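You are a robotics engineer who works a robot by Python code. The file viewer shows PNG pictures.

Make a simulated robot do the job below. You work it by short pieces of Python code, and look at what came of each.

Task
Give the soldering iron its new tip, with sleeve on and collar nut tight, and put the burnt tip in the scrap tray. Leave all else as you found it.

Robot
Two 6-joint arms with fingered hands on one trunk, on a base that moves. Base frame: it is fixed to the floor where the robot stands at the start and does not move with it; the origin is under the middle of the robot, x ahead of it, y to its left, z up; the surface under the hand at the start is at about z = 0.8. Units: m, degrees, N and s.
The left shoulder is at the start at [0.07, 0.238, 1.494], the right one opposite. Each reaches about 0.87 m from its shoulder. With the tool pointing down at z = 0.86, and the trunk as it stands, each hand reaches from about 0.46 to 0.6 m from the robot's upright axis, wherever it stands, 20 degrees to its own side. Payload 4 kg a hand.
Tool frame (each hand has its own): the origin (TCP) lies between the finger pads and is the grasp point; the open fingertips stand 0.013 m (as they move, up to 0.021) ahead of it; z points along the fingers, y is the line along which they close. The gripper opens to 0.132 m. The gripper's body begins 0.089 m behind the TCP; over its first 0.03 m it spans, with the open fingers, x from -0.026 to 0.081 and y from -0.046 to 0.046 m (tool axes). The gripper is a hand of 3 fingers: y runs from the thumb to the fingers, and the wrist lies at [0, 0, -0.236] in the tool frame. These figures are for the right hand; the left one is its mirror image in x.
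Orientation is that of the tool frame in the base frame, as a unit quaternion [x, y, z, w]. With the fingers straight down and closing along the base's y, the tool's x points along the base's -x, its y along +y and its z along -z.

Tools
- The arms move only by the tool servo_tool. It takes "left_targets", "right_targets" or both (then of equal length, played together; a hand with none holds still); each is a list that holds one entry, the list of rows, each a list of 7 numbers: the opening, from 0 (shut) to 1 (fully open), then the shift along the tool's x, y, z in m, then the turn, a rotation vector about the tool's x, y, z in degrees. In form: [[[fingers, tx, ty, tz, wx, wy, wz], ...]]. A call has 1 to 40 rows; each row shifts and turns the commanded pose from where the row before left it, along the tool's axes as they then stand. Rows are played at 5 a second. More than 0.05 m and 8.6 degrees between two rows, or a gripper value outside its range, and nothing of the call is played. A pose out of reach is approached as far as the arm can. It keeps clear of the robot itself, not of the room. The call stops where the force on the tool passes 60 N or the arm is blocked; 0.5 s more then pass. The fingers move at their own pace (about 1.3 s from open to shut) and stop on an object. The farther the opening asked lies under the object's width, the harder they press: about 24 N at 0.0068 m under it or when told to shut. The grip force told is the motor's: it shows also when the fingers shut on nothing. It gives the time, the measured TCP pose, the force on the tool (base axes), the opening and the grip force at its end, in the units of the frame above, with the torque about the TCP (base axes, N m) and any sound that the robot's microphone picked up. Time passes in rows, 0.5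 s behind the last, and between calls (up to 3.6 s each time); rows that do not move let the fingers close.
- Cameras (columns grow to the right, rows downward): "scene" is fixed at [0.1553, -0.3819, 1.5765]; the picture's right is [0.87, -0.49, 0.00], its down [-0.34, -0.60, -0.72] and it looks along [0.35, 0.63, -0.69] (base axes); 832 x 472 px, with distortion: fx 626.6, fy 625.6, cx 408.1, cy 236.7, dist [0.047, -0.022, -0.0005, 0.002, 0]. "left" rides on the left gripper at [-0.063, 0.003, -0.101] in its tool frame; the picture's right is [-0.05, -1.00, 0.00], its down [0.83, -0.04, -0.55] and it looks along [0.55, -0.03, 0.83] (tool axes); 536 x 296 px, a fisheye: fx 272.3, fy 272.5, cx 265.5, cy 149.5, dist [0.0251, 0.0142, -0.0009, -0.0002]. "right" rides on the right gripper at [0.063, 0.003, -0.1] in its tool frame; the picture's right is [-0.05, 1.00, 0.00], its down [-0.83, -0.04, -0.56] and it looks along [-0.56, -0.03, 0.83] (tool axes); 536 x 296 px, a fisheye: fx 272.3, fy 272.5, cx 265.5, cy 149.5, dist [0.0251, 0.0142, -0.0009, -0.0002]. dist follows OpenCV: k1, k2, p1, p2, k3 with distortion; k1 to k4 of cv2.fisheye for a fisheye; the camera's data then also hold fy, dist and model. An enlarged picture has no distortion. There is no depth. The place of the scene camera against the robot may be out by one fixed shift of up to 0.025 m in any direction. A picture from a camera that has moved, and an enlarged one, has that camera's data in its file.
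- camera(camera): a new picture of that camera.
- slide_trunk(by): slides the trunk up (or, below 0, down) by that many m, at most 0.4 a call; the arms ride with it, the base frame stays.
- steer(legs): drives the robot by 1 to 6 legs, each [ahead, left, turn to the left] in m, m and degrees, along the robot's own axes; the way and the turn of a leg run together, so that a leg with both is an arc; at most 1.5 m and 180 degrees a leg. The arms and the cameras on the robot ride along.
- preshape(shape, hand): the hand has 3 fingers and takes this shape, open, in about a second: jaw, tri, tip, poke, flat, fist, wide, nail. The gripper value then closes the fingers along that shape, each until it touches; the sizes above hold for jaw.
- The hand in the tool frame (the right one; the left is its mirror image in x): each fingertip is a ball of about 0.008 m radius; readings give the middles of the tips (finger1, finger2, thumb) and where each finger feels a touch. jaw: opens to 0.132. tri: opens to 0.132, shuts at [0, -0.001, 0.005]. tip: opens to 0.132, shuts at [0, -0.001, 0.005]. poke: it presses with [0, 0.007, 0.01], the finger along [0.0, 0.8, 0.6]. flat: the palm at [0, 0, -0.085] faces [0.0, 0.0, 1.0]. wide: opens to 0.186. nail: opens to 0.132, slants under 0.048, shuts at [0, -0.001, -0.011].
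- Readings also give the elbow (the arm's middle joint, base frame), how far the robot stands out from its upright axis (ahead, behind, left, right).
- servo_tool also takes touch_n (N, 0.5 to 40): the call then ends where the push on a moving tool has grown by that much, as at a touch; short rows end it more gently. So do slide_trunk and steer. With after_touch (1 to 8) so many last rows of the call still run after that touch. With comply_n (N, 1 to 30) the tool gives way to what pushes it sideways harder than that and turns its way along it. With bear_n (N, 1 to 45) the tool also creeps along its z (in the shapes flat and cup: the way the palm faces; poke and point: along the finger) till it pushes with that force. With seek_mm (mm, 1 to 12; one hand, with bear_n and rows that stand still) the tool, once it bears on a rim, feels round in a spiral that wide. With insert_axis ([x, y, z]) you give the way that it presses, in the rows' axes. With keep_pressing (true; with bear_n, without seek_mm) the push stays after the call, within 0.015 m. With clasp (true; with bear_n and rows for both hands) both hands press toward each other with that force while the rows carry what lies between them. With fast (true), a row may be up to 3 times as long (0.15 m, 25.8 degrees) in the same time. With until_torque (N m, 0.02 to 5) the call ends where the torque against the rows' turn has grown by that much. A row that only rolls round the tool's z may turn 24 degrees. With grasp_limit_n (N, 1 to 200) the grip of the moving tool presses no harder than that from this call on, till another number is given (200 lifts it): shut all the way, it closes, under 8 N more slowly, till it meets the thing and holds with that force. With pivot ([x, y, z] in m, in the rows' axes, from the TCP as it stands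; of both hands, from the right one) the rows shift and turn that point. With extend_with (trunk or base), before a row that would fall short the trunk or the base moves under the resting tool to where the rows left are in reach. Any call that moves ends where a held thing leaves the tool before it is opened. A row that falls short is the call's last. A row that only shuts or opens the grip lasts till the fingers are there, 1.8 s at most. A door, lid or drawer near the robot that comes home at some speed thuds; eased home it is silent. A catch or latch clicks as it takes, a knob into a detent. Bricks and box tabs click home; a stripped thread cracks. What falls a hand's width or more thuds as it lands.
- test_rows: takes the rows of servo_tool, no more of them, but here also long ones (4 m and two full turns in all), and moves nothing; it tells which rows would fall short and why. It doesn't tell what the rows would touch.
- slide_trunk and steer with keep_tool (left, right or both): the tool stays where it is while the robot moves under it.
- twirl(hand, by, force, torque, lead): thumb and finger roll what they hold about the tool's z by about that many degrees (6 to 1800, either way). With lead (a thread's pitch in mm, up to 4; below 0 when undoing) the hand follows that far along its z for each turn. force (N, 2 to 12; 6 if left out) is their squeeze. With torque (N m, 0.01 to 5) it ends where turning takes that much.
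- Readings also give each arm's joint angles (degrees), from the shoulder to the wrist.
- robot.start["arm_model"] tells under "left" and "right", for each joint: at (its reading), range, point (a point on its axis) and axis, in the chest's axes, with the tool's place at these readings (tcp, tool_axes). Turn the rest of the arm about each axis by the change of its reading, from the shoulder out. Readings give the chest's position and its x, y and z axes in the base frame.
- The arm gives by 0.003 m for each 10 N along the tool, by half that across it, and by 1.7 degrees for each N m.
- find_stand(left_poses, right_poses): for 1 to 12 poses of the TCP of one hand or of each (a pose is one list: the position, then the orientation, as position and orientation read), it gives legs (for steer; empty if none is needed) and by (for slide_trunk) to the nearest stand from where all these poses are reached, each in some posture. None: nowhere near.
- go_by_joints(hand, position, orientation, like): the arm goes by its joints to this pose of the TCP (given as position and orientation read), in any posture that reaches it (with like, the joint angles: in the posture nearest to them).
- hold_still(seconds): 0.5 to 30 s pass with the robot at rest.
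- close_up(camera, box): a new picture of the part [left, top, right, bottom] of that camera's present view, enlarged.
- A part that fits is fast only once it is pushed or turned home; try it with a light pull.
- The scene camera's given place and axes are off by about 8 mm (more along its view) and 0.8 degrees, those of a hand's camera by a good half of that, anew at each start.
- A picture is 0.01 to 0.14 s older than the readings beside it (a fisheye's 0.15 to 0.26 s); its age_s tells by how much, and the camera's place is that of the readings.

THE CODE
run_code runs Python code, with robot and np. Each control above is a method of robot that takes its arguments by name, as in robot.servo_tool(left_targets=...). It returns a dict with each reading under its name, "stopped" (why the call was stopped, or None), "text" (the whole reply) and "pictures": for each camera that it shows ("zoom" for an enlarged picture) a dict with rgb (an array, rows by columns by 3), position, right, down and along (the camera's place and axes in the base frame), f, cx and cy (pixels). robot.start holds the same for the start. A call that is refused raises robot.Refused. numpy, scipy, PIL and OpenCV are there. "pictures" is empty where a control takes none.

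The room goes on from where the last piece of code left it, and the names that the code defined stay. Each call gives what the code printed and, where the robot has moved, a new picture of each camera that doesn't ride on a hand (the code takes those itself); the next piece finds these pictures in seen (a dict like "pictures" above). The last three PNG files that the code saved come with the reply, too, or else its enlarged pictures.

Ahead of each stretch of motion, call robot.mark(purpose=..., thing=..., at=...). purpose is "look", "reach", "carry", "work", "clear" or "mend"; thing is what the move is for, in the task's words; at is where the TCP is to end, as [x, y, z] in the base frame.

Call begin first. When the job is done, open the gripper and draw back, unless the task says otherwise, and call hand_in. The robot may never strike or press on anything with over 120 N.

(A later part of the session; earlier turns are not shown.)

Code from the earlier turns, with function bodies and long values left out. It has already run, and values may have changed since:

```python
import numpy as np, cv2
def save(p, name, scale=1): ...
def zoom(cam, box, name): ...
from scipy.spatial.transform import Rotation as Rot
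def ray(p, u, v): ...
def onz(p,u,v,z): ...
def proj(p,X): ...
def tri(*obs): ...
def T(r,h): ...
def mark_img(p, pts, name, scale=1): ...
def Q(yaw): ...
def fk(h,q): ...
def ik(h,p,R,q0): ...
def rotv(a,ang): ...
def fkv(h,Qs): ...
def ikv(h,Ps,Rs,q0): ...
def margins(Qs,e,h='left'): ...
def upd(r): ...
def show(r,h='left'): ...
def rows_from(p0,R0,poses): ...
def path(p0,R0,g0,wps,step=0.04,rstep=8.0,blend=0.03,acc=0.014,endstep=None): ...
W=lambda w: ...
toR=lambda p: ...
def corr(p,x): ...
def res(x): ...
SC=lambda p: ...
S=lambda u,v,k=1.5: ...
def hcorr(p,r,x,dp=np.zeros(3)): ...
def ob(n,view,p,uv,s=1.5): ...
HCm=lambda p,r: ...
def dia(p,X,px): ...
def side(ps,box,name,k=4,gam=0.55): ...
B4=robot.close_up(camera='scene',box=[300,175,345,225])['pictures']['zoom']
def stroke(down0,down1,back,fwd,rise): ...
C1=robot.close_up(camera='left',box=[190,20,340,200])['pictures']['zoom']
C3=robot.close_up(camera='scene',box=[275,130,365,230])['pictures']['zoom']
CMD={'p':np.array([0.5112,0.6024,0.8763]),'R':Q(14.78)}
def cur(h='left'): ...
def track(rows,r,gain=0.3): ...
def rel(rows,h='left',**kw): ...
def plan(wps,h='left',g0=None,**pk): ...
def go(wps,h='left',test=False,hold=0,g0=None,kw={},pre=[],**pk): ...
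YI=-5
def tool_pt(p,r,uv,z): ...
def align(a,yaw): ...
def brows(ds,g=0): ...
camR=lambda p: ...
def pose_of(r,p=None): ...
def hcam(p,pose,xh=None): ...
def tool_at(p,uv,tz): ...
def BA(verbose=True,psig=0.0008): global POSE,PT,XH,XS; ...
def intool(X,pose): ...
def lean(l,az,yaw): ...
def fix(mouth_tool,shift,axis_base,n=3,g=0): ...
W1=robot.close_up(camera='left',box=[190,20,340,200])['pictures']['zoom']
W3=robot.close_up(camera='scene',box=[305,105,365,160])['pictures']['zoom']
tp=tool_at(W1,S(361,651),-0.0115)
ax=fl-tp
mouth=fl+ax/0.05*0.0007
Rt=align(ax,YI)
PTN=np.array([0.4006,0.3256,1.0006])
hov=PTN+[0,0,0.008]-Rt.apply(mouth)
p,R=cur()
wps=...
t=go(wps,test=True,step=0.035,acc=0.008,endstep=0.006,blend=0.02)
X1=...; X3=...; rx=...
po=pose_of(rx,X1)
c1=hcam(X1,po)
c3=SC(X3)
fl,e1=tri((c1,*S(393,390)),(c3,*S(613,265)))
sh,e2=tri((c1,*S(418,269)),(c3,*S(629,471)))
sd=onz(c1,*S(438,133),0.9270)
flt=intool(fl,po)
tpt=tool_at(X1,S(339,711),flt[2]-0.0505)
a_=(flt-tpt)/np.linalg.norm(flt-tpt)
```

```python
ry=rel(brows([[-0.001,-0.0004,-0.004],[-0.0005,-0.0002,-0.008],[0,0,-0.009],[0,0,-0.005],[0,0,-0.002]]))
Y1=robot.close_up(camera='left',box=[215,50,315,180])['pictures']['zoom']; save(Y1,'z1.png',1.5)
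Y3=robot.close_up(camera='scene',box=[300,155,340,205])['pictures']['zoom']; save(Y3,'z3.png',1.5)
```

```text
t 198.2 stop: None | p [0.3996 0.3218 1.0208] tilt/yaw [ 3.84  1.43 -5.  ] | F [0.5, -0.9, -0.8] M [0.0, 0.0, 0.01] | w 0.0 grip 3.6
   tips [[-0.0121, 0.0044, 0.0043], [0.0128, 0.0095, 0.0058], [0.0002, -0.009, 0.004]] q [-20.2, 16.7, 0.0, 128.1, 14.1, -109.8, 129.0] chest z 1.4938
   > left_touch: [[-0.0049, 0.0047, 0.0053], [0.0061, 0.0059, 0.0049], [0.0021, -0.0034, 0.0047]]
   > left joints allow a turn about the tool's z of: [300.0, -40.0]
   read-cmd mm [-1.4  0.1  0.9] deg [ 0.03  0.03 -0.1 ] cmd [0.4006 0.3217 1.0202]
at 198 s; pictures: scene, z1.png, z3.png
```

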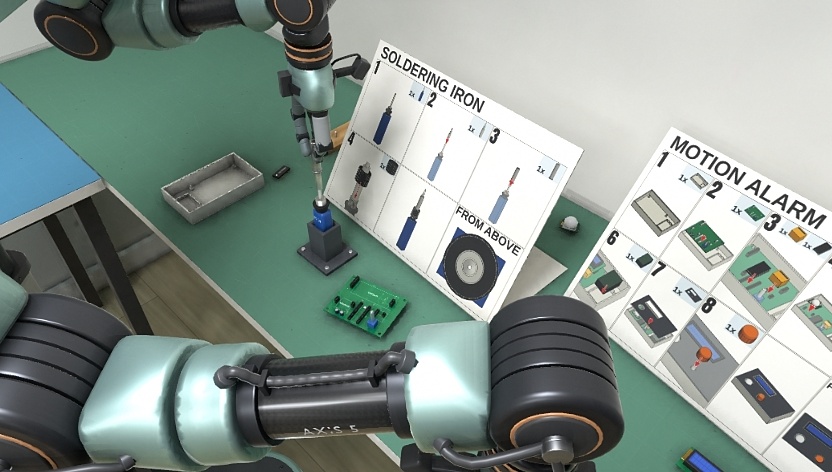

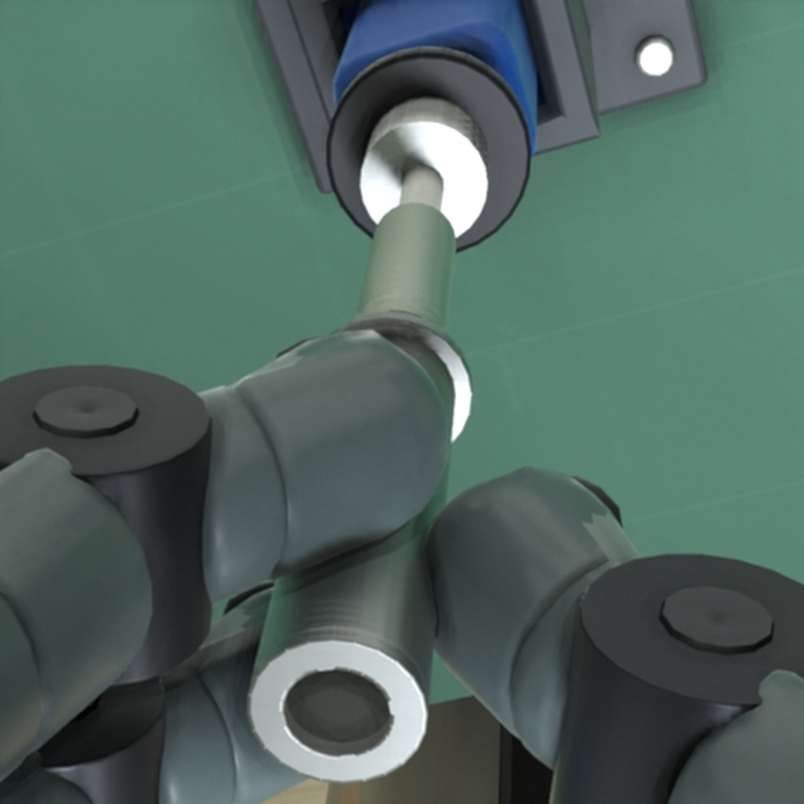

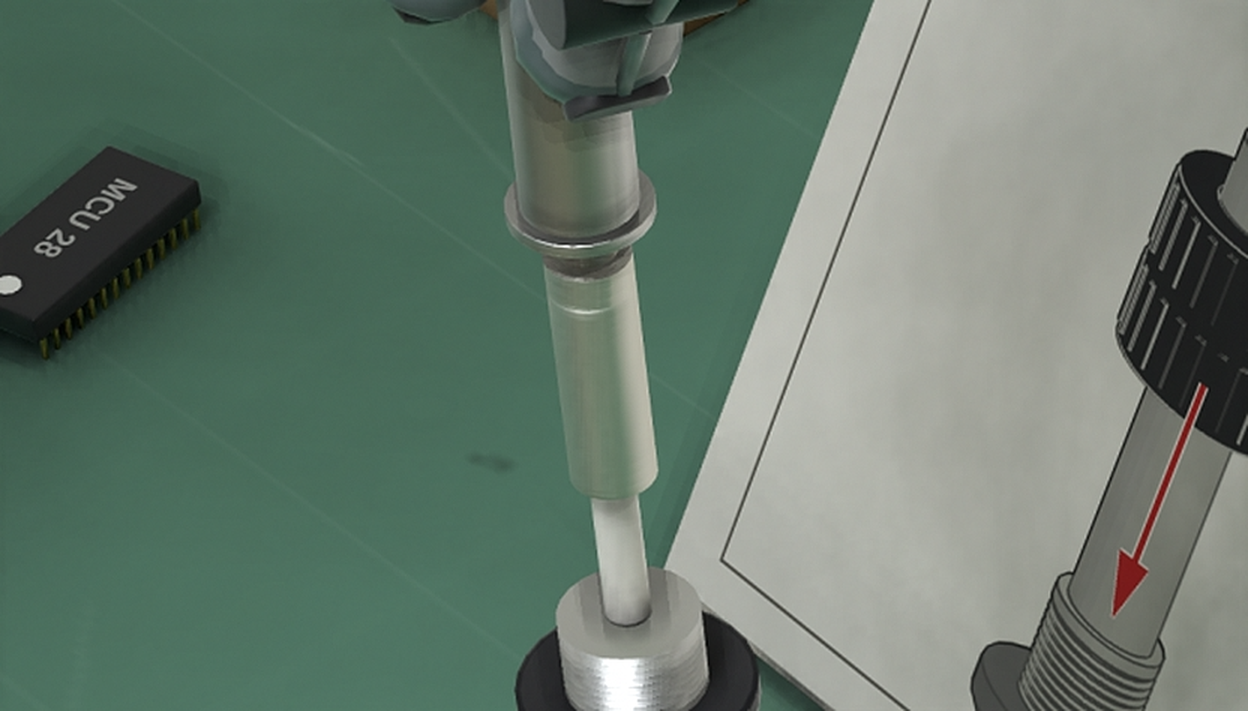

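```python
z0=CMD['p'][2]
rows=brows([[0,0,-0.002]]*4+[[0,0,-0.0045]]*9+[[0,0,-0.002]]*6)
rz=rel(rows,touch_n=2.2); print('went',z0-rz['left_position'][2])
Z1=robot.close_up(camera='left',box=[215,50,315,180])['pictures']['zoom']; save(Z1,'z1.png',1.5)
Z3=robot.close_up(camera='scene',box=[300,165,340,215])['pictures']['zoom']; save(Z3,'z3.png',1.5)
```

```text
t 202.5 stop: stopped in row 19 (left hand): the force on the tool changed by as much as was asked; the commanded pose now lies on the row's line, as far along as the tool got | p [0.4006 0.3228 0.9648] tilt/yaw [ 3.85  1.31 -4.89] | F [-0.7, -0.2, -0.4] M [-0.02, -0.04, -0.02] | w 0.0 grip 3.7
   tips [[-0.0114, 0.0047, 0.0057], [0.0117, 0.0075, 0.0048], [0.0002, -0.009, 0.004]] q [-21.5, 12.8, 0.0, 119.1, 9.6, -100.1, 124.9] chest z 1.4937
   > left_touch: [[-0.0049, 0.0037, 0.0041], [0.0067, 0.0052, 0.0047], [0.0021, -0.0026, 0.0047]]
   > left joints allow a turn about the tool's z of: [290.0, -40.0]
   > stopped in row 19 (left hand): the force on the tool changed by as much as was asked; the commanded pose now lies on the row's line, as far along as the tool got
   read-cmd mm [0.  1.1 5.1] deg [ 0.02 -0.09  0.04] cmd [0.4006 0.3221 0.9648]
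went 0.0553779111052356
at 203 s; pictures: scene, z1.png, z3.png
```

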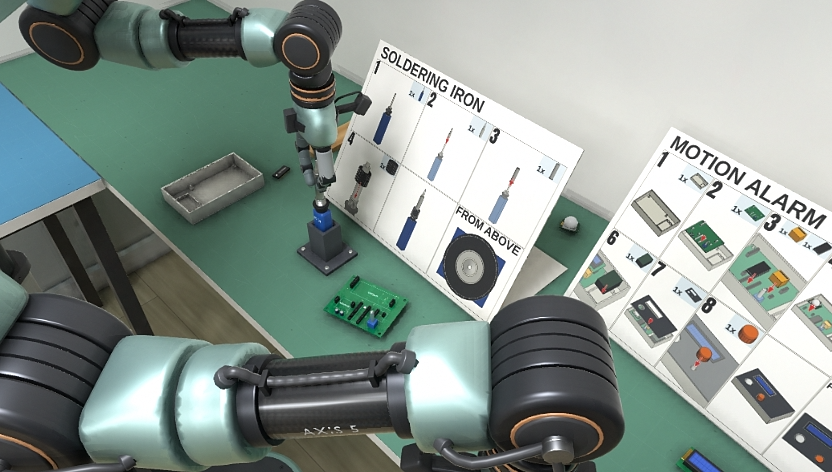

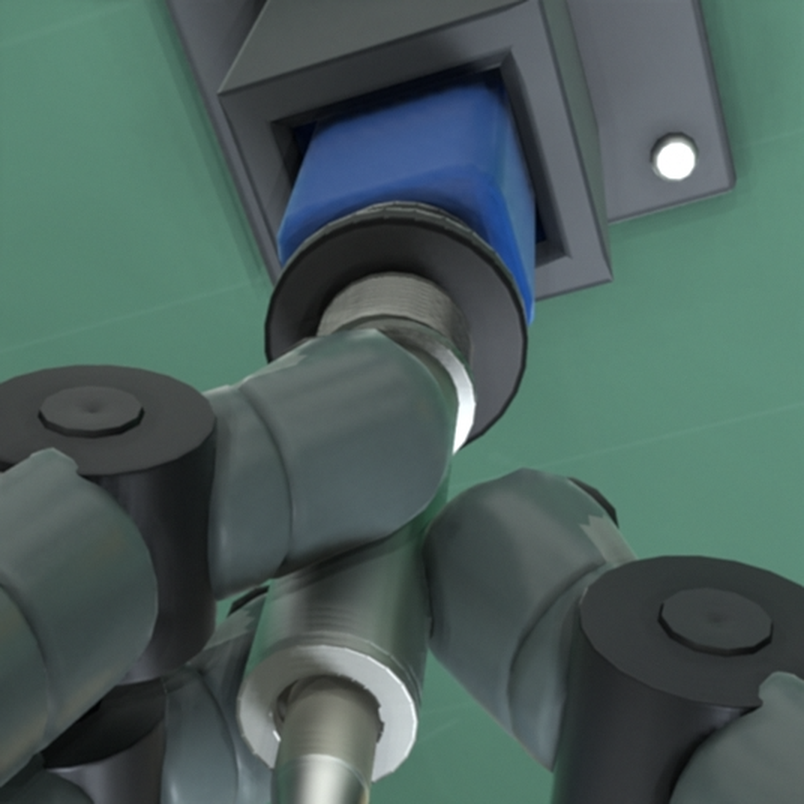

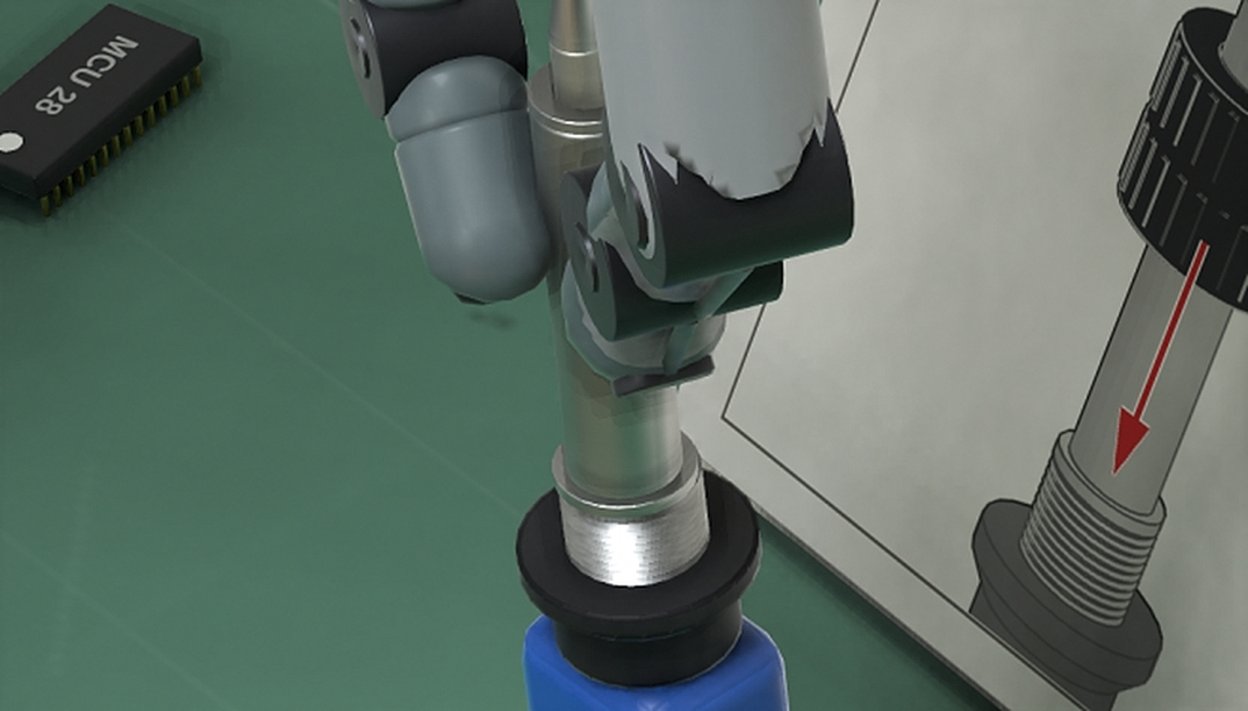

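```python
robot.mark(purpose='clear',thing='sleeve',at=[float(CMD['p'][0]),float(CMD['p'][1]),1.03])
g=W(0.028)
rel([[g,0,0,0,0,0,0]])
g=W(0.038); tgt=np.array([0.5064,0.6038,0.8287])
robot.mark(purpose='reach',thing='collar nut',at=[float(x) for x in tgt])
p,R=cur()
wps=[([p[0],p[1]+0.002,1.03],Q(YI),W(0.032)),([0.406,0.375,1.025],Q(YI),g),([0.428,0.45,0.955],Q(3),g),([0.462,0.54,0.905],Q(10),g),([tgt[0],tgt[1],0.87],Q(15),g),(tgt,Q(15),g)]
raa=go(wps,step=0.035,acc=0.012,endstep=0.006,blend=0.02)
AA1=robot.close_up(camera='left',box=[190,20,340,200])['pictures']['zoom']; save(AA1,'z1.png',1.5)
AA3=robot.close_up(camera='scene',box=[275,130,365,230])['pictures']['zoom']; side([C3,AA3],[300,0,520,474],'z3.png',2,0.8)
```

```text
t 204.0 stop: None | p [0.4005 0.3228 0.9651] tilt/yaw [ 3.72  1.54 -5.  ] | F [0.2, -0.2, -0.6] M [-0.04, 0.02, -0.01] | w 0.0287 grip 0.0
   tips [[-0.0116, 0.0218, 0.005], [0.0117, 0.0224, 0.0054], [-0.0006, -0.0242, 0.0033]] q [-21.5, 12.8, 0.0, 119.1, 9.6, -100.1, 124.9] chest z 1.4938
   > left joints allow a turn about the tool's z of: [290.0, -40.0]
   read-cmd mm [-0.1  0.7  0.3] deg [-0.09  0.17 -0.08] cmd [0.4005 0.3223 0.9649]
t 208.0 stop: None | p [0.5073 0.6042 0.8279] tilt/yaw [-0.23  0.03 15.17] | F [-0.2, 0.4, -0.7] M [-0.02, 0.0, 0.01] | w 0.038 grip 0.1
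   tips [[-0.0118, 0.0263, 0.0045], [0.0117, 0.0275, 0.0048], [0.0009, -0.0279, 0.0046]] q [-22.6, 45.5, 0.0, 64.2, 57.9, -51.0, 115.5] chest z 1.495
   > left joints allow a turn about the tool's z of: [280.0, -50.0]
   read-cmd mm [ 0.9  0.4 -0.8] deg [-0.23 -0.03  0.17] cmd [0.5067 0.6039 0.8285]
at 208 s; pictures: scene, z1.png, z3.png
```

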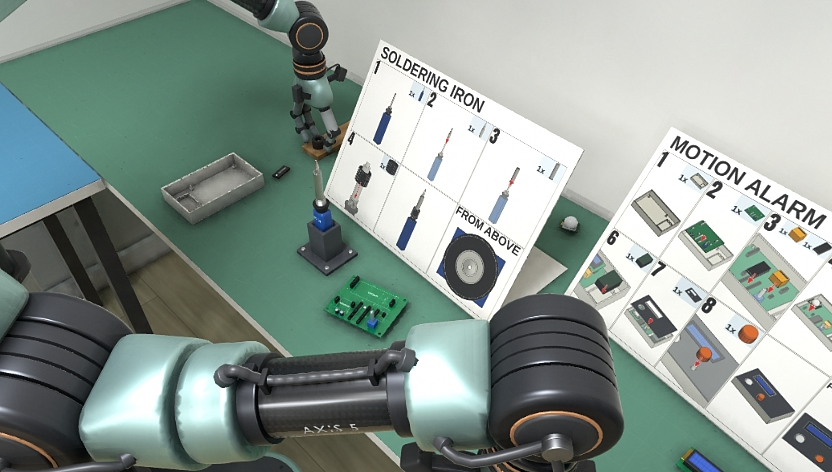

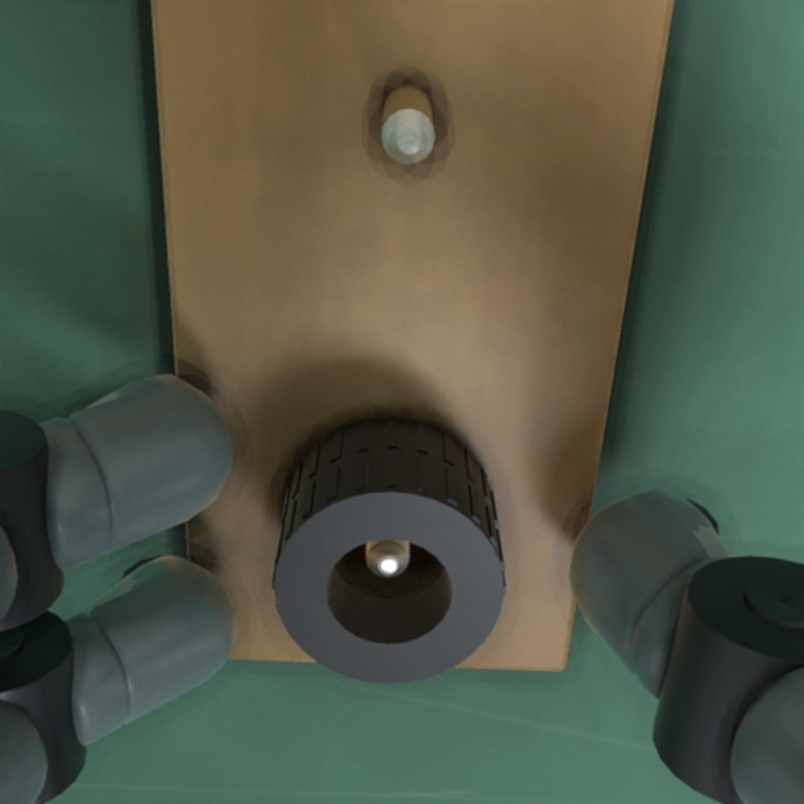

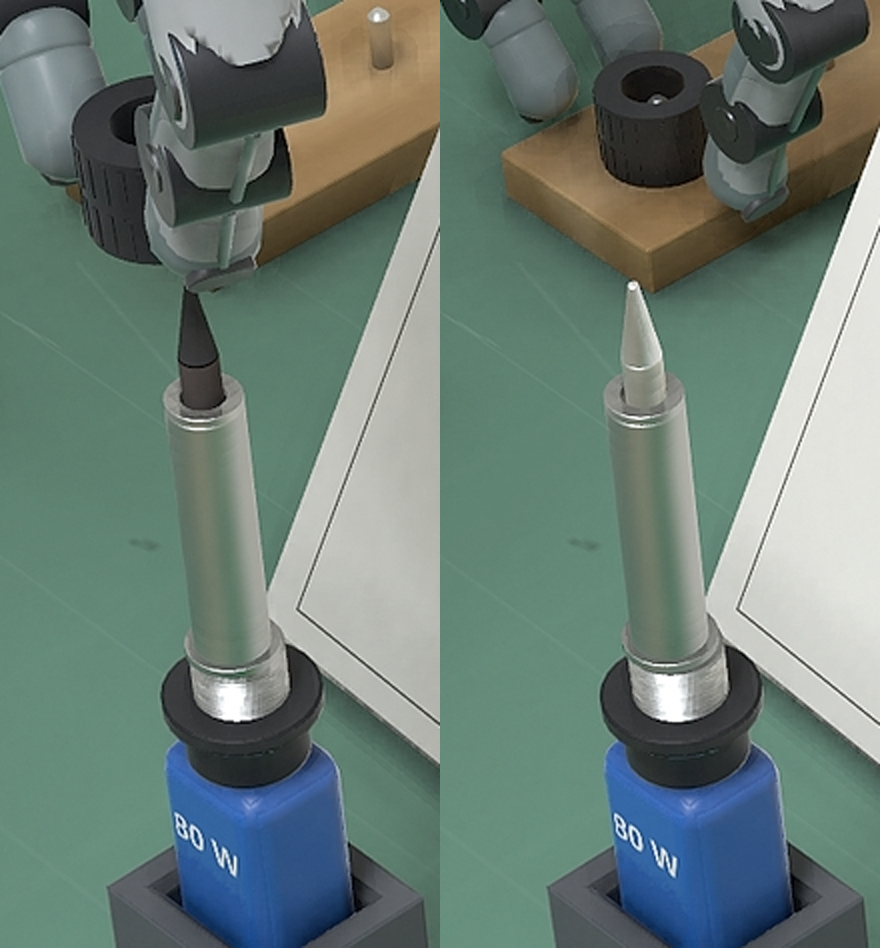

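```python
nt=tool_at(AA1,S(389,585),-0.0025); print(nt,'earlier held',tool_at(C1,S(404,593),-0.003))
rab=rel([[W(0.026),nt[0]-0.0002,nt[1]-0.0008,0,0,0,0],[0,0,0,0,0,0,0],[0,0,0,0,0,0,0]],grasp_limit_n=8)
AB1=robot.close_up(camera='left',box=[190,20,340,200])['pictures']['zoom']; save(AB1,'z1.png',1.5)
```

```text
[-0.0001  0.001  -0.0025] earlier held [ 0.0005 -0.0007 -0.003 ]
t 209.8 stop: None | p [0.509  0.6047 0.8281] tilt/yaw [-0.23  0.03 15.17] | F [-0.1, -1.2, 0.2] M [0.02, 0.02, -0.01] | w 0.014 grip 6.2
   tips [[-0.0114, 0.0163, 0.0056], [0.0122, 0.0169, 0.0063], [0.0006, -0.0158, 0.0042]] q [-22.7, 45.7, 0.0, 64.2, 58.1, -51.0, 115.5] chest z 1.495
   > left_touch: [[-0.0065, 0.012, 0.0048], [0.0073, 0.0119, 0.0055], [0.0006, -0.0092, 0.0045]]
   > left joints allow a turn about the tool's z of: [280.0, -50.0]
   read-cmd mm [ 2.1  0.6 -0.4] deg [-0.16 -0.02  0.12] cmd [0.5075 0.6043 0.8284]
at 210 s; pictures: scene, z1.png
```

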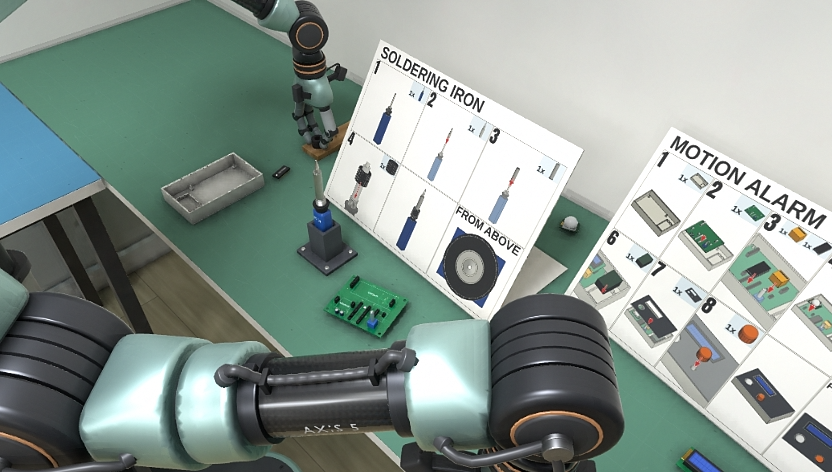

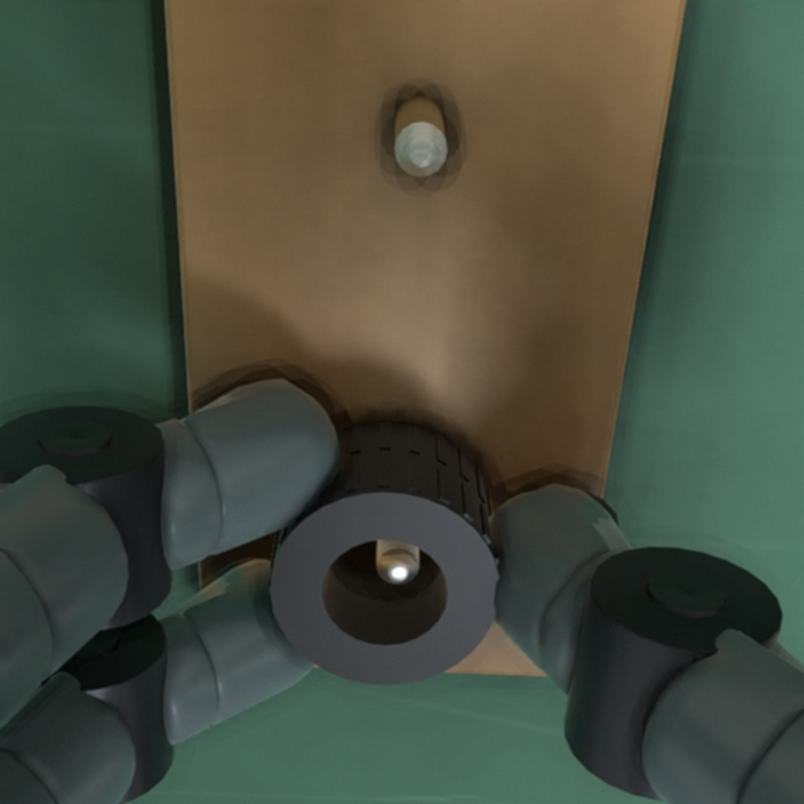

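```python
nt=tool_at(AB1,S(384,586),-0.0025); print(nt)
IR=np.array([0.4000,0.3253]); tgt=np.r_[IR,1.002]-Q(YI).apply([nt[0],nt[1],0])
robot.mark(purpose='carry',thing='collar nut',at=[float(tgt[0]),float(tgt[1]),0.938])
p,R=cur()
wps=[([p[0],p[1],0.875],Q(15),0),([0.462,0.54,0.912],Q(10),0),([0.428,0.45,0.96],Q(3),0),([0.406,0.375,1.035],Q(YI),0),([tgt[0],tgt[1],1.04],Q(YI),0),(tgt,Q(YI),0)]
rac=go(wps,step=0.035,acc=0.008,endstep=0.004,blend=0.015)
AC1=robot.close_up(camera='left',box=[205,50,325,190])['pictures']['zoom']; save(AC1,'z1.png',1.5)
AC3=robot.close_up(camera='scene',box=[295,145,345,205])['pictures']['zoom']; save(AC3,'z3.png',1.5)
```

```text
[ 0.0001  0.0015 -0.0025]
t 214.0 stop: None | p [0.3989 0.3226 1.0017] tilt/yaw [ 0.35 -0.1  -4.82] | F [0.1, -0.5, -1.2] M [0.01, -0.03, 0.0] | w 0.013 grip 5.5
   tips [[-0.012, 0.0145, 0.0046], [0.0122, 0.0169, 0.0063], [0.0006, -0.0158, 0.0042]] q [-24.1, 19.9, 0.0, 126.9, 18.2, -100.9, 131.1] chest z 1.4939
   > left_touch: [[-0.0067, 0.0111, 0.0053], [0.0071, 0.012, 0.0055], [0.0002, -0.0097, 0.0035]]
   > left joints allow a turn about the tool's z of: [300.0, -40.0]
   read-cmd mm [-1.  -1.2 -0.3] deg [ 0.34 -0.13  0.19] cmd [0.3996 0.3234 1.0019]
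at 214 s; pictures: scene, z1.png, z3.png
```

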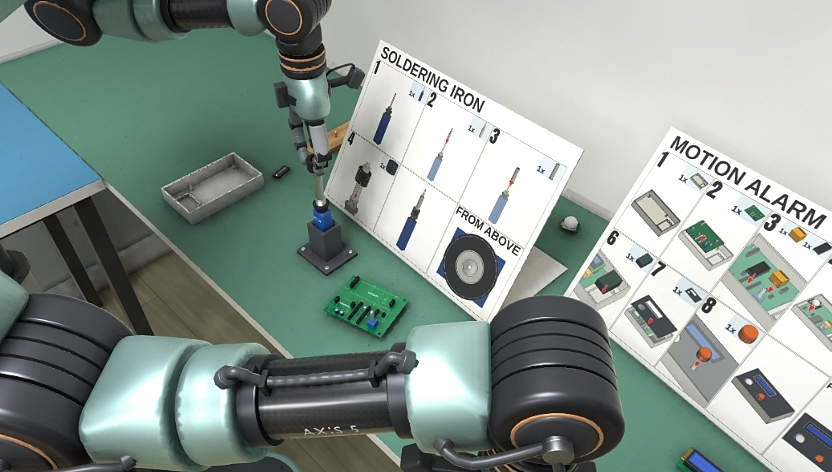

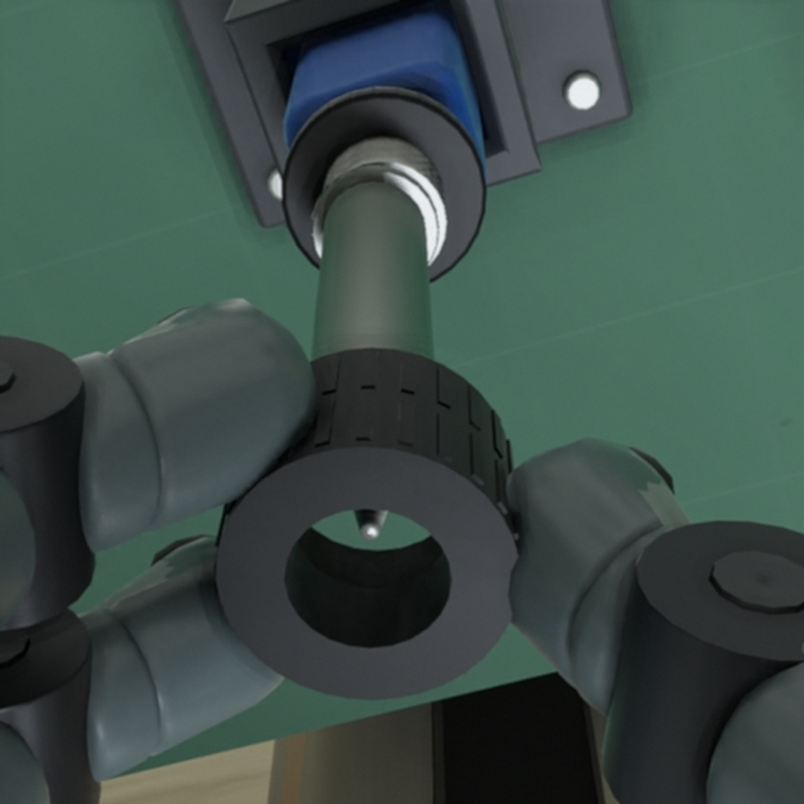

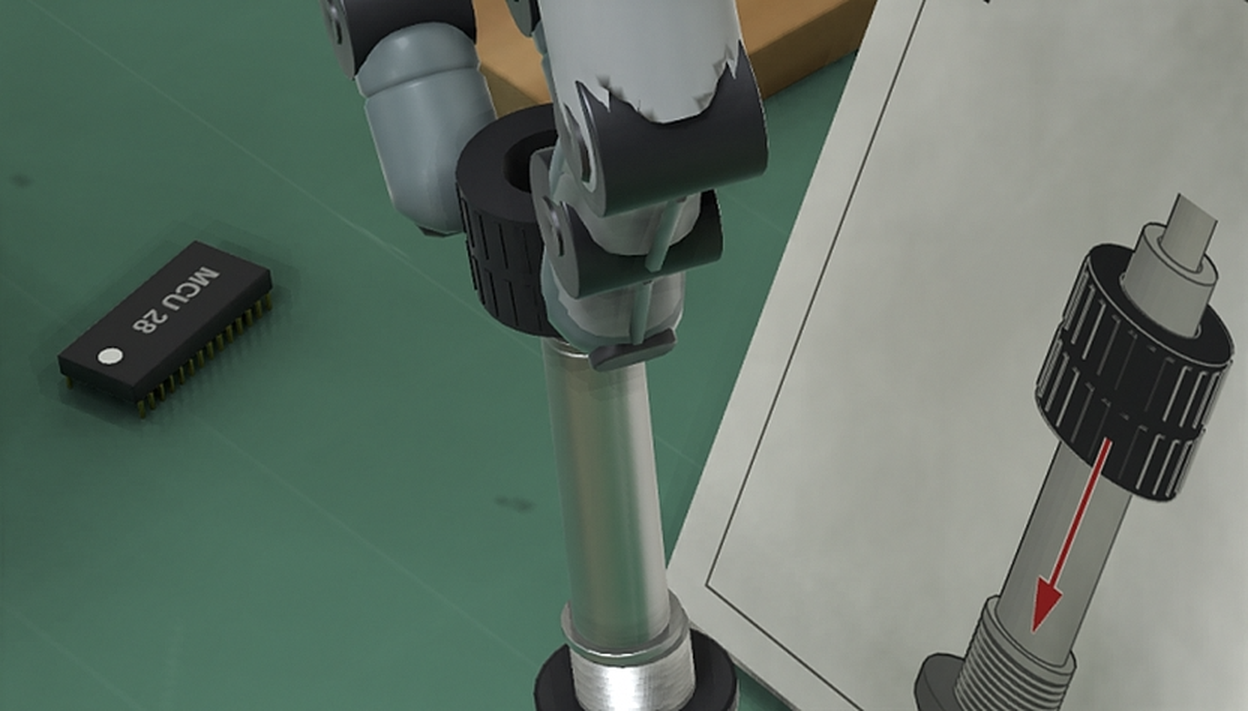

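```python
po=pose_of(rac,AC1); c1=hcam(AC1,po); c3=SC(AC3)
ntp,e=tri((c1,*S(368.5,573)),(c3,*S(558.5,163))); print('nut top',ntp,e,intool(ntp,po))
ptp=onz(c1,*S(371,530),1.0006); print('point',ptp,'disc',onz(c1,*S(385,188),0.9155),'flange',onz(c1,*S(376,226),0.9285))
print('nut by known height',po[0]+po[1].apply(tool_at(AC1,S(368.5,573),-0.0025)))
print('lateral in scene',proj(c3,ptp)*1.5,proj(c3,ntp)*1.5, proj(c3,[ptp[0],ptp[1],0.97])*1.5, 'px/mm',c3['f']*1.5/((ntp-c3['position'])@c3['along'])/1000)
```

```text
nut top [0.3988 0.3257 1.0033] [np.float64(0.0004387197725403882), np.float64(0.0004387197725404656)] [ 0.0008  0.0025 -0.002 ]
point [0.4017 0.3252 1.0006] disc [0.4018 0.3255 0.9155] flange [0.4014 0.3264 0.9285]
nut by known height [0.3995 0.3254 1.0038]
lateral in scene [586.4171 176.8082] [561.0935 164.1065] [609.9503 369.018 ] px/mm 8.018220787315373
at 214 s; pictures: none, as the robot has not moved
```

```python
z0=CMD['p'][2]
rows=brows([[0.002,-0.0001,-0.002],[0,0,-0.004],[0,0,-0.004]]+[[0,0,-0.003]]*4+[[0,0,-0.005]]*6+[[0,0,-0.002]]*9)
rad=rel(rows,touch_n=2.5); print('went',z0-rad['left_position'][2])
AD1=robot.close_up(camera='left',box=[180,70,380,290])['pictures']['zoom']; save(AD1,'z1.png',1.5)
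AD3=robot.close_up(camera='scene',box=[300,175,345,225])['pictures']['zoom']; side([B4,AD3],[250,0,600,474],'z3.png',2)
```

```text
t 218.7 stop: stopped in row 21 (left hand): the force on the tool changed by as much as was asked; the commanded pose now lies on the row's line, as far along as the tool got | p [0.4016 0.323  0.939 ] tilt/yaw [ 0.35 -0.1  -4.82] | F [-1.3, 0.3, 0.5] M [-0.02, 0.0, 0.04] | w 0.0141 grip 6.8
   tips [[-0.0122, 0.0156, 0.0053], [0.0122, 0.0169, 0.0063], [-0.0001, -0.015, 0.0044]] q [-24.0, 14.8, 0.0, 115.7, 13.2, -91.0, 125.5] chest z 1.4932
   > left_touch: [[-0.0076, 0.0122, 0.005], [0.0078, 0.0116, 0.0056], [0.0003, -0.009, 0.0038]]
   > left joints allow a turn about the tool's z of: [290.0, -40.0]
   > stopped in row 21 (left hand): the force on the tool changed by as much as was asked; the commanded pose now lies on the row's line, as far along as the tool got
   read-cmd mm [-0.  -0.3  7.1] deg [ 0.24 -0.09  0.13] cmd [0.4016 0.3232 0.939 ]
went 0.06291000000000013
at 219 s; pictures: scene, z1.png, z3.png
```

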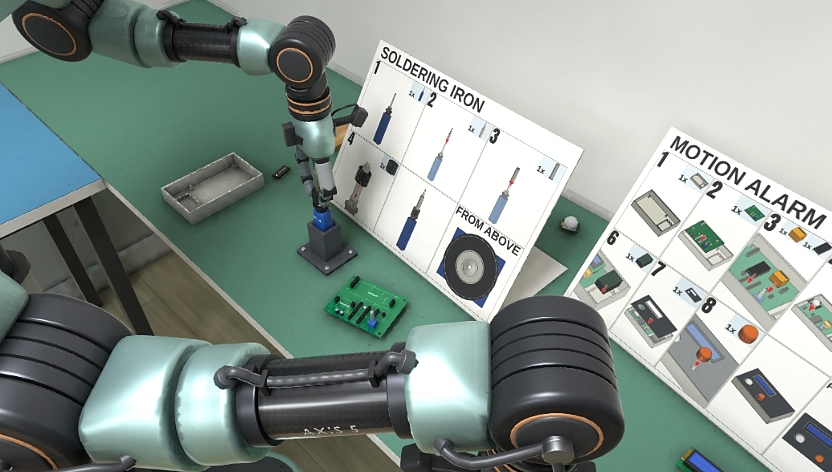

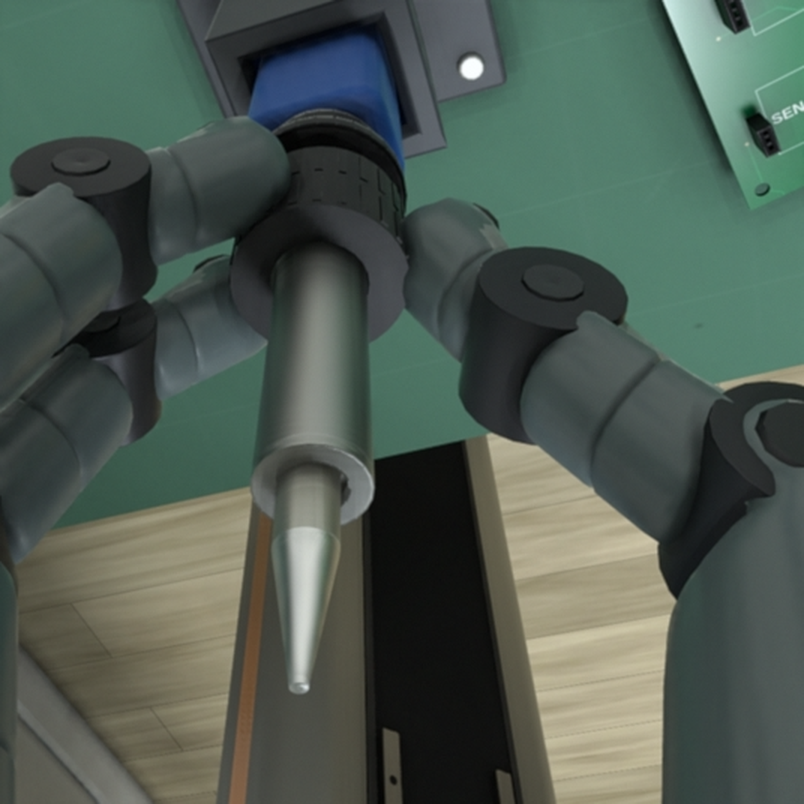

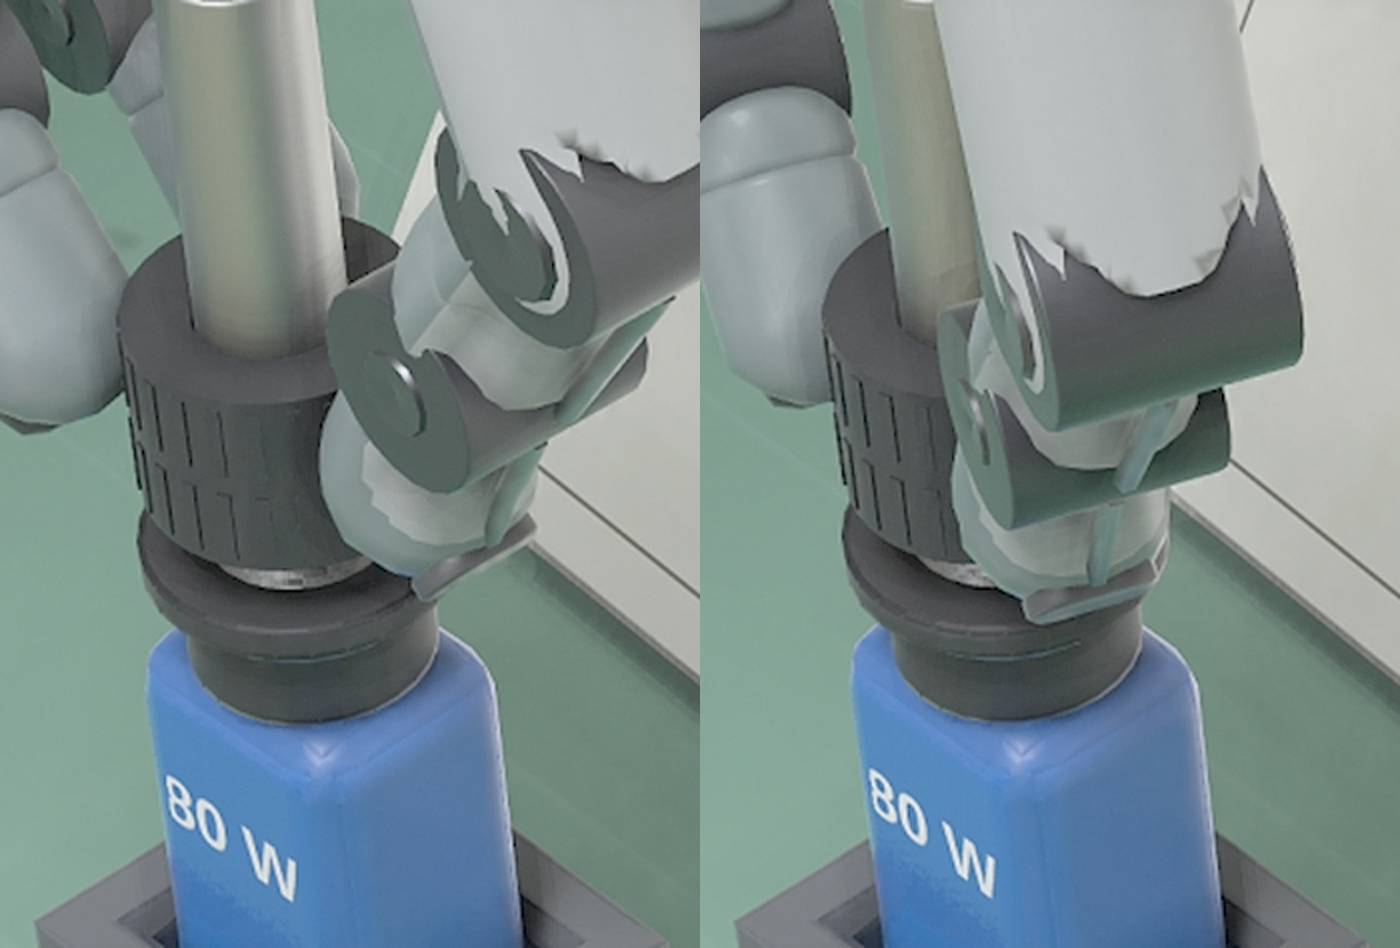

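```python
nt=tool_at(AD1,S(319,275),-0.0025); print(nt)
robot.mark(purpose='work',thing='collar nut',at=[0.4005,0.3253,0.934])
def roll(deg,n,pv,g=0,dz=0):
    """rows that roll about the vertical tool line through pv"""
    a=deg/n; Rz=Rot.from_euler('z',a,degrees=True); s=np.array([pv[0],pv[1],0])-Rz.apply([pv[0],pv[1],0])
    return [[g,s[0],s[1],dz/n,0,0,a]]*n
rows=[[0,0,0,0,0,0,22]]*13
rae=robot.servo_tool(left_targets=[rows],pivot=[float(nt[0]),float(nt[1]),0.0],bear_n=2,until_torque=0.15); show(rae); track(roll(286,13,nt),rae)
AE1=robot.close_up(camera='left',box=[180,70,380,290])['pictures']['zoom']; save(AE1,'z1.png',1.5)
AE3=robot.close_up(camera='scene',box=[300,175,345,225])['pictures']['zoom']; side([AD3,AE3],[250,0,600,474],'z3.png',2)
```

```text
[-0.0002  0.0027 -0.0025]
t 222.5 stop: None | p [0.4031 0.3253 0.9382] tilt/yaw [ 0.25 -0.04 68.97] | F [-0.1, 1.0, 1.5] M [-0.02, 0.03, 0.05] | w 0.0147 grip 5.4
   tips [[-0.0122, 0.0156, 0.0053], [0.0131, 0.0168, 0.0057], [-0.0001, -0.015, 0.0044]] q [-23.5, 15.5, 0.0, 115.0, 14.2, -91.0, -160.6] chest z 1.4932
   > left_touch: [[-0.0075, 0.0121, 0.0045], [0.0063, 0.0123, 0.0061], [0.0003, -0.0082, 0.004]]
   > left joints allow a turn about the tool's z of: [10.0, -330.0]
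   read-cmd mm [-1.4  0.5 -0.8] deg [-0.05  0.29 -0.12] cmd [0.4041 0.3249 0.9388]
at 223 s; pictures: scene, z1.png, z3.png
```

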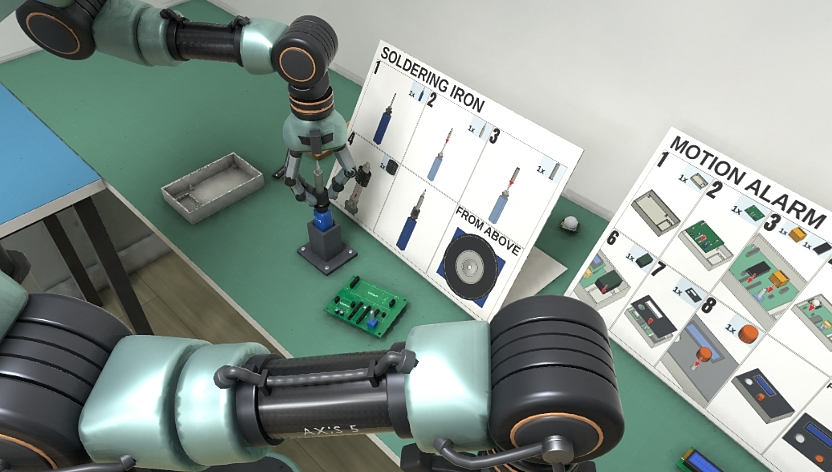

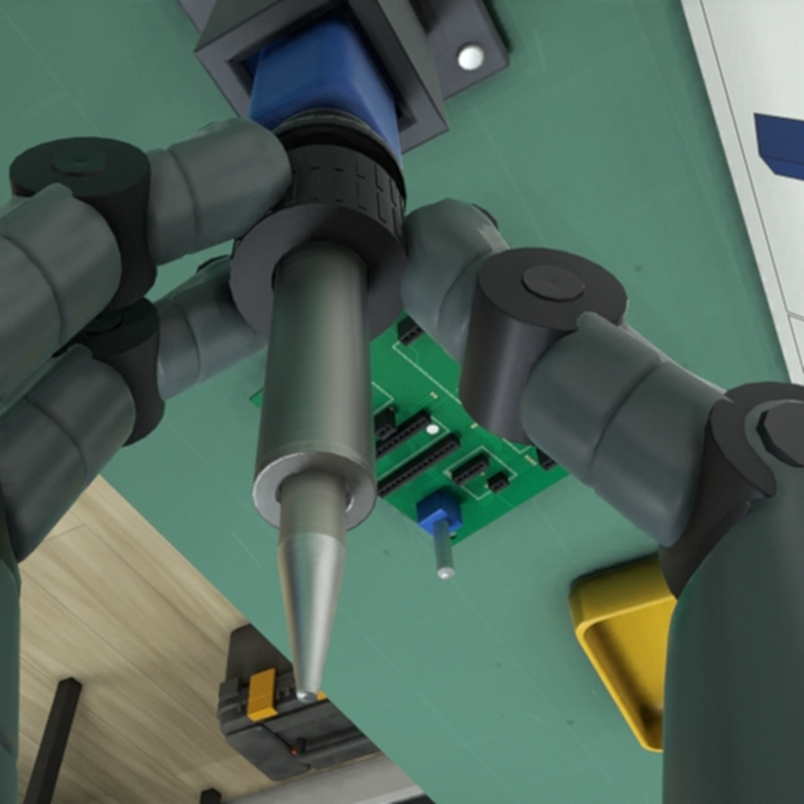

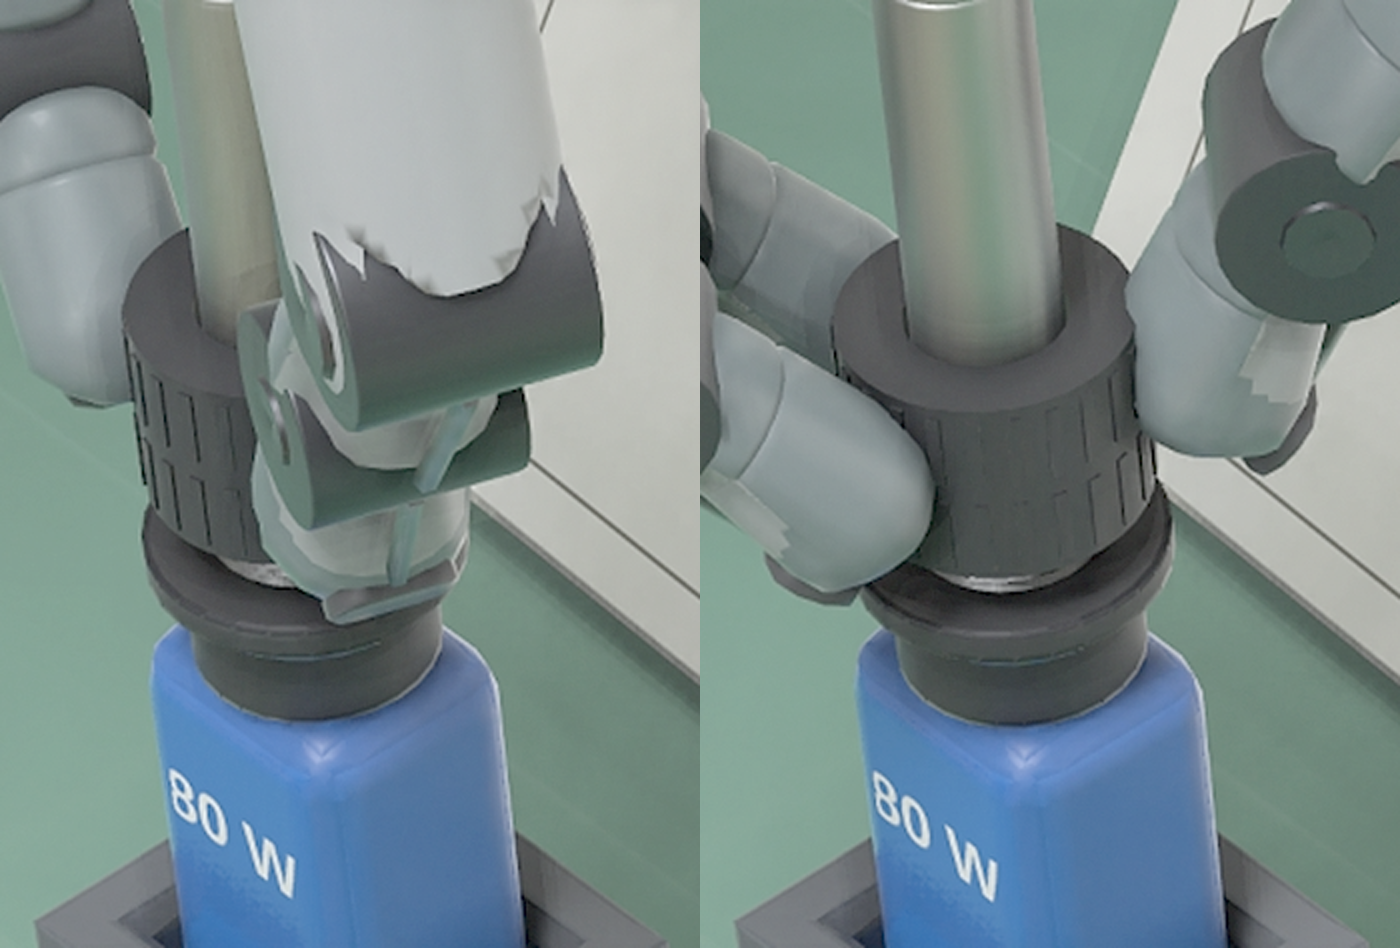

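```python
pv=[-0.0002,0.0022,0.0]
def windback(deg,first=(0,0,0)):
    n=int(np.ceil(deg/23.5)); g=W(0.03)
    rows=[[g,*first,0,0,0]]+[[g,0,0,0,0,0,-deg/n]]*n+[[0,0,0,0,0,0,0]]
    r=robot.servo_tool(left_targets=[[[float(x) for x in w] for w in rows]],pivot=pv); show(r); track([rows[0]]+roll(-deg,n,pv),r); return r
def turn(deg,tq,step=23.5,lead=0.001):
    n=int(np.ceil(deg/step)); rows=[[0,0,0,lead*deg/360/n,0,0,deg/n]]*n
    r=robot.servo_tool(left_targets=[[[float(x) for x in w] for w in rows]],pivot=pv,until_torque=tq); show(r); track(roll(deg,n,pv,dz=lead*deg/360),r); return r
pics=[AE3]
for k in range(2):
    windback(305,first=(0,0.0005,0) if k==0 else (0,0,0))
    r=turn(305,0.12)
    pics.append(robot.close_up(camera='scene',box=[300,175,345,225])['pictures']['zoom'])
    if r['stopped']: break
side(pics,[300,80,520,400],'z3.png',2)
```

```text
t 227.6 stop: None | p [0.402  0.3236 0.9371] tilt/yaw [ 0.13  0.1  14.14] | F [-0.7, 0.2, -0.2] M [0.02, 0.01, -0.01] | w 0.0143 grip 5.3
   tips [[-0.0121, 0.0165, 0.0058], [0.012, 0.018, 0.0062], [0.0002, -0.0164, 0.0047]] q [-23.8, 15.1, 0.0, 115.3, 13.8, -90.8, 144.5] chest z 1.4931
   > left_touch: [[-0.0079, 0.0096, 0.0053], [0.0076, 0.0134, 0.0061], [0.0013, -0.0086, 0.0038]]
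   > left joints allow a turn about the tool's z of: [310.0, -20.0]
   read-cmd mm [ 0.  -0.3 -1.7] deg [-0.06  0.11  0.08] cmd [0.402  0.3238 0.9383]
t 230.8 stop: None | p [0.4016 0.325  0.9353] tilt/yaw [ 0.19 -0.13 68.81] | F [-0.2, 1.7, 0.0] M [0.02, -0.01, 0.05] | w 0.0133 grip 7.7
   tips [[-0.0125, 0.0148, 0.0051], [0.0128, 0.017, 0.0047], [0.0002, -0.0158, 0.005]] q [-23.7, 15.3, 0.0, 115.1, 13.8, -90.7, -160.7] chest z 1.4931
   > left_touch: [[-0.0081, 0.0095, 0.0047], [0.0075, 0.0129, 0.0047], [0.0007, -0.01, 0.0045]]
   > left joints allow a turn about the tool's z of: [10.0, -330.0]
   read-cmd mm [-2.  -0.  -2.1] deg [ 0.05  0.08 -0.27] cmd [0.403  0.325  0.9368]
t 236.1 stop: None | p [0.4016 0.3236 0.9357] tilt/yaw [ 0.14  0.21 13.67] | F [-0.6, 0.2, -0.1] M [0.0, 0.03, -0.01] | w 0.0162 grip 5.7
   tips [[-0.0113, 0.017, 0.0052], [0.0122, 0.0173, 0.0055], [0.0007, -0.0169, 0.0039]] q [-23.7, 15.0, 0.0, 114.9, 13.8, -90.6, 143.9] chest z 1.4931
   > left_touch: [[-0.008, 0.0099, 0.0049], [0.0093, 0.0112, 0.0051], [0.0026, -0.0092, 0.0042]]
   > left joints allow a turn about the tool's z of: [310.0, -20.0]
   read-cmd mm [ 0.2 -0.2 -1.1] deg [-0.07  0.17 -0.33] cmd [0.4014 0.3237 0.9365]
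t 239.2 stop: None | p [0.4032 0.326  0.933 ] tilt/yaw [ 0.09 -0.06 68.9 ] | F [-0.1, 2.0, -0.6] M [0.04, 0.01, 0.02] | w 0.0166 grip 8.0
   tips [[-0.0115, 0.0154, 0.0051], [0.011, 0.0176, 0.0048], [0.0007, -0.0169, 0.0039]] q [-23.8, 15.3, 0.0, 114.7, 13.9, -90.2, -160.8] chest z 1.4951
   > left_touch: [[-0.0076, 0.0117, 0.0045], [0.0084, 0.0122, 0.0056], [0.0012, -0.0095, 0.0037]]
   > left joints allow a turn about the tool's z of: [10.0, -330.0]
   read-cmd mm [ 0.1  1.  -2.6] deg [-0.04 -0.06  0.  ] cmd [0.4031 0.3253 0.9348]
at 239 s; pictures: scene, z3.png
```

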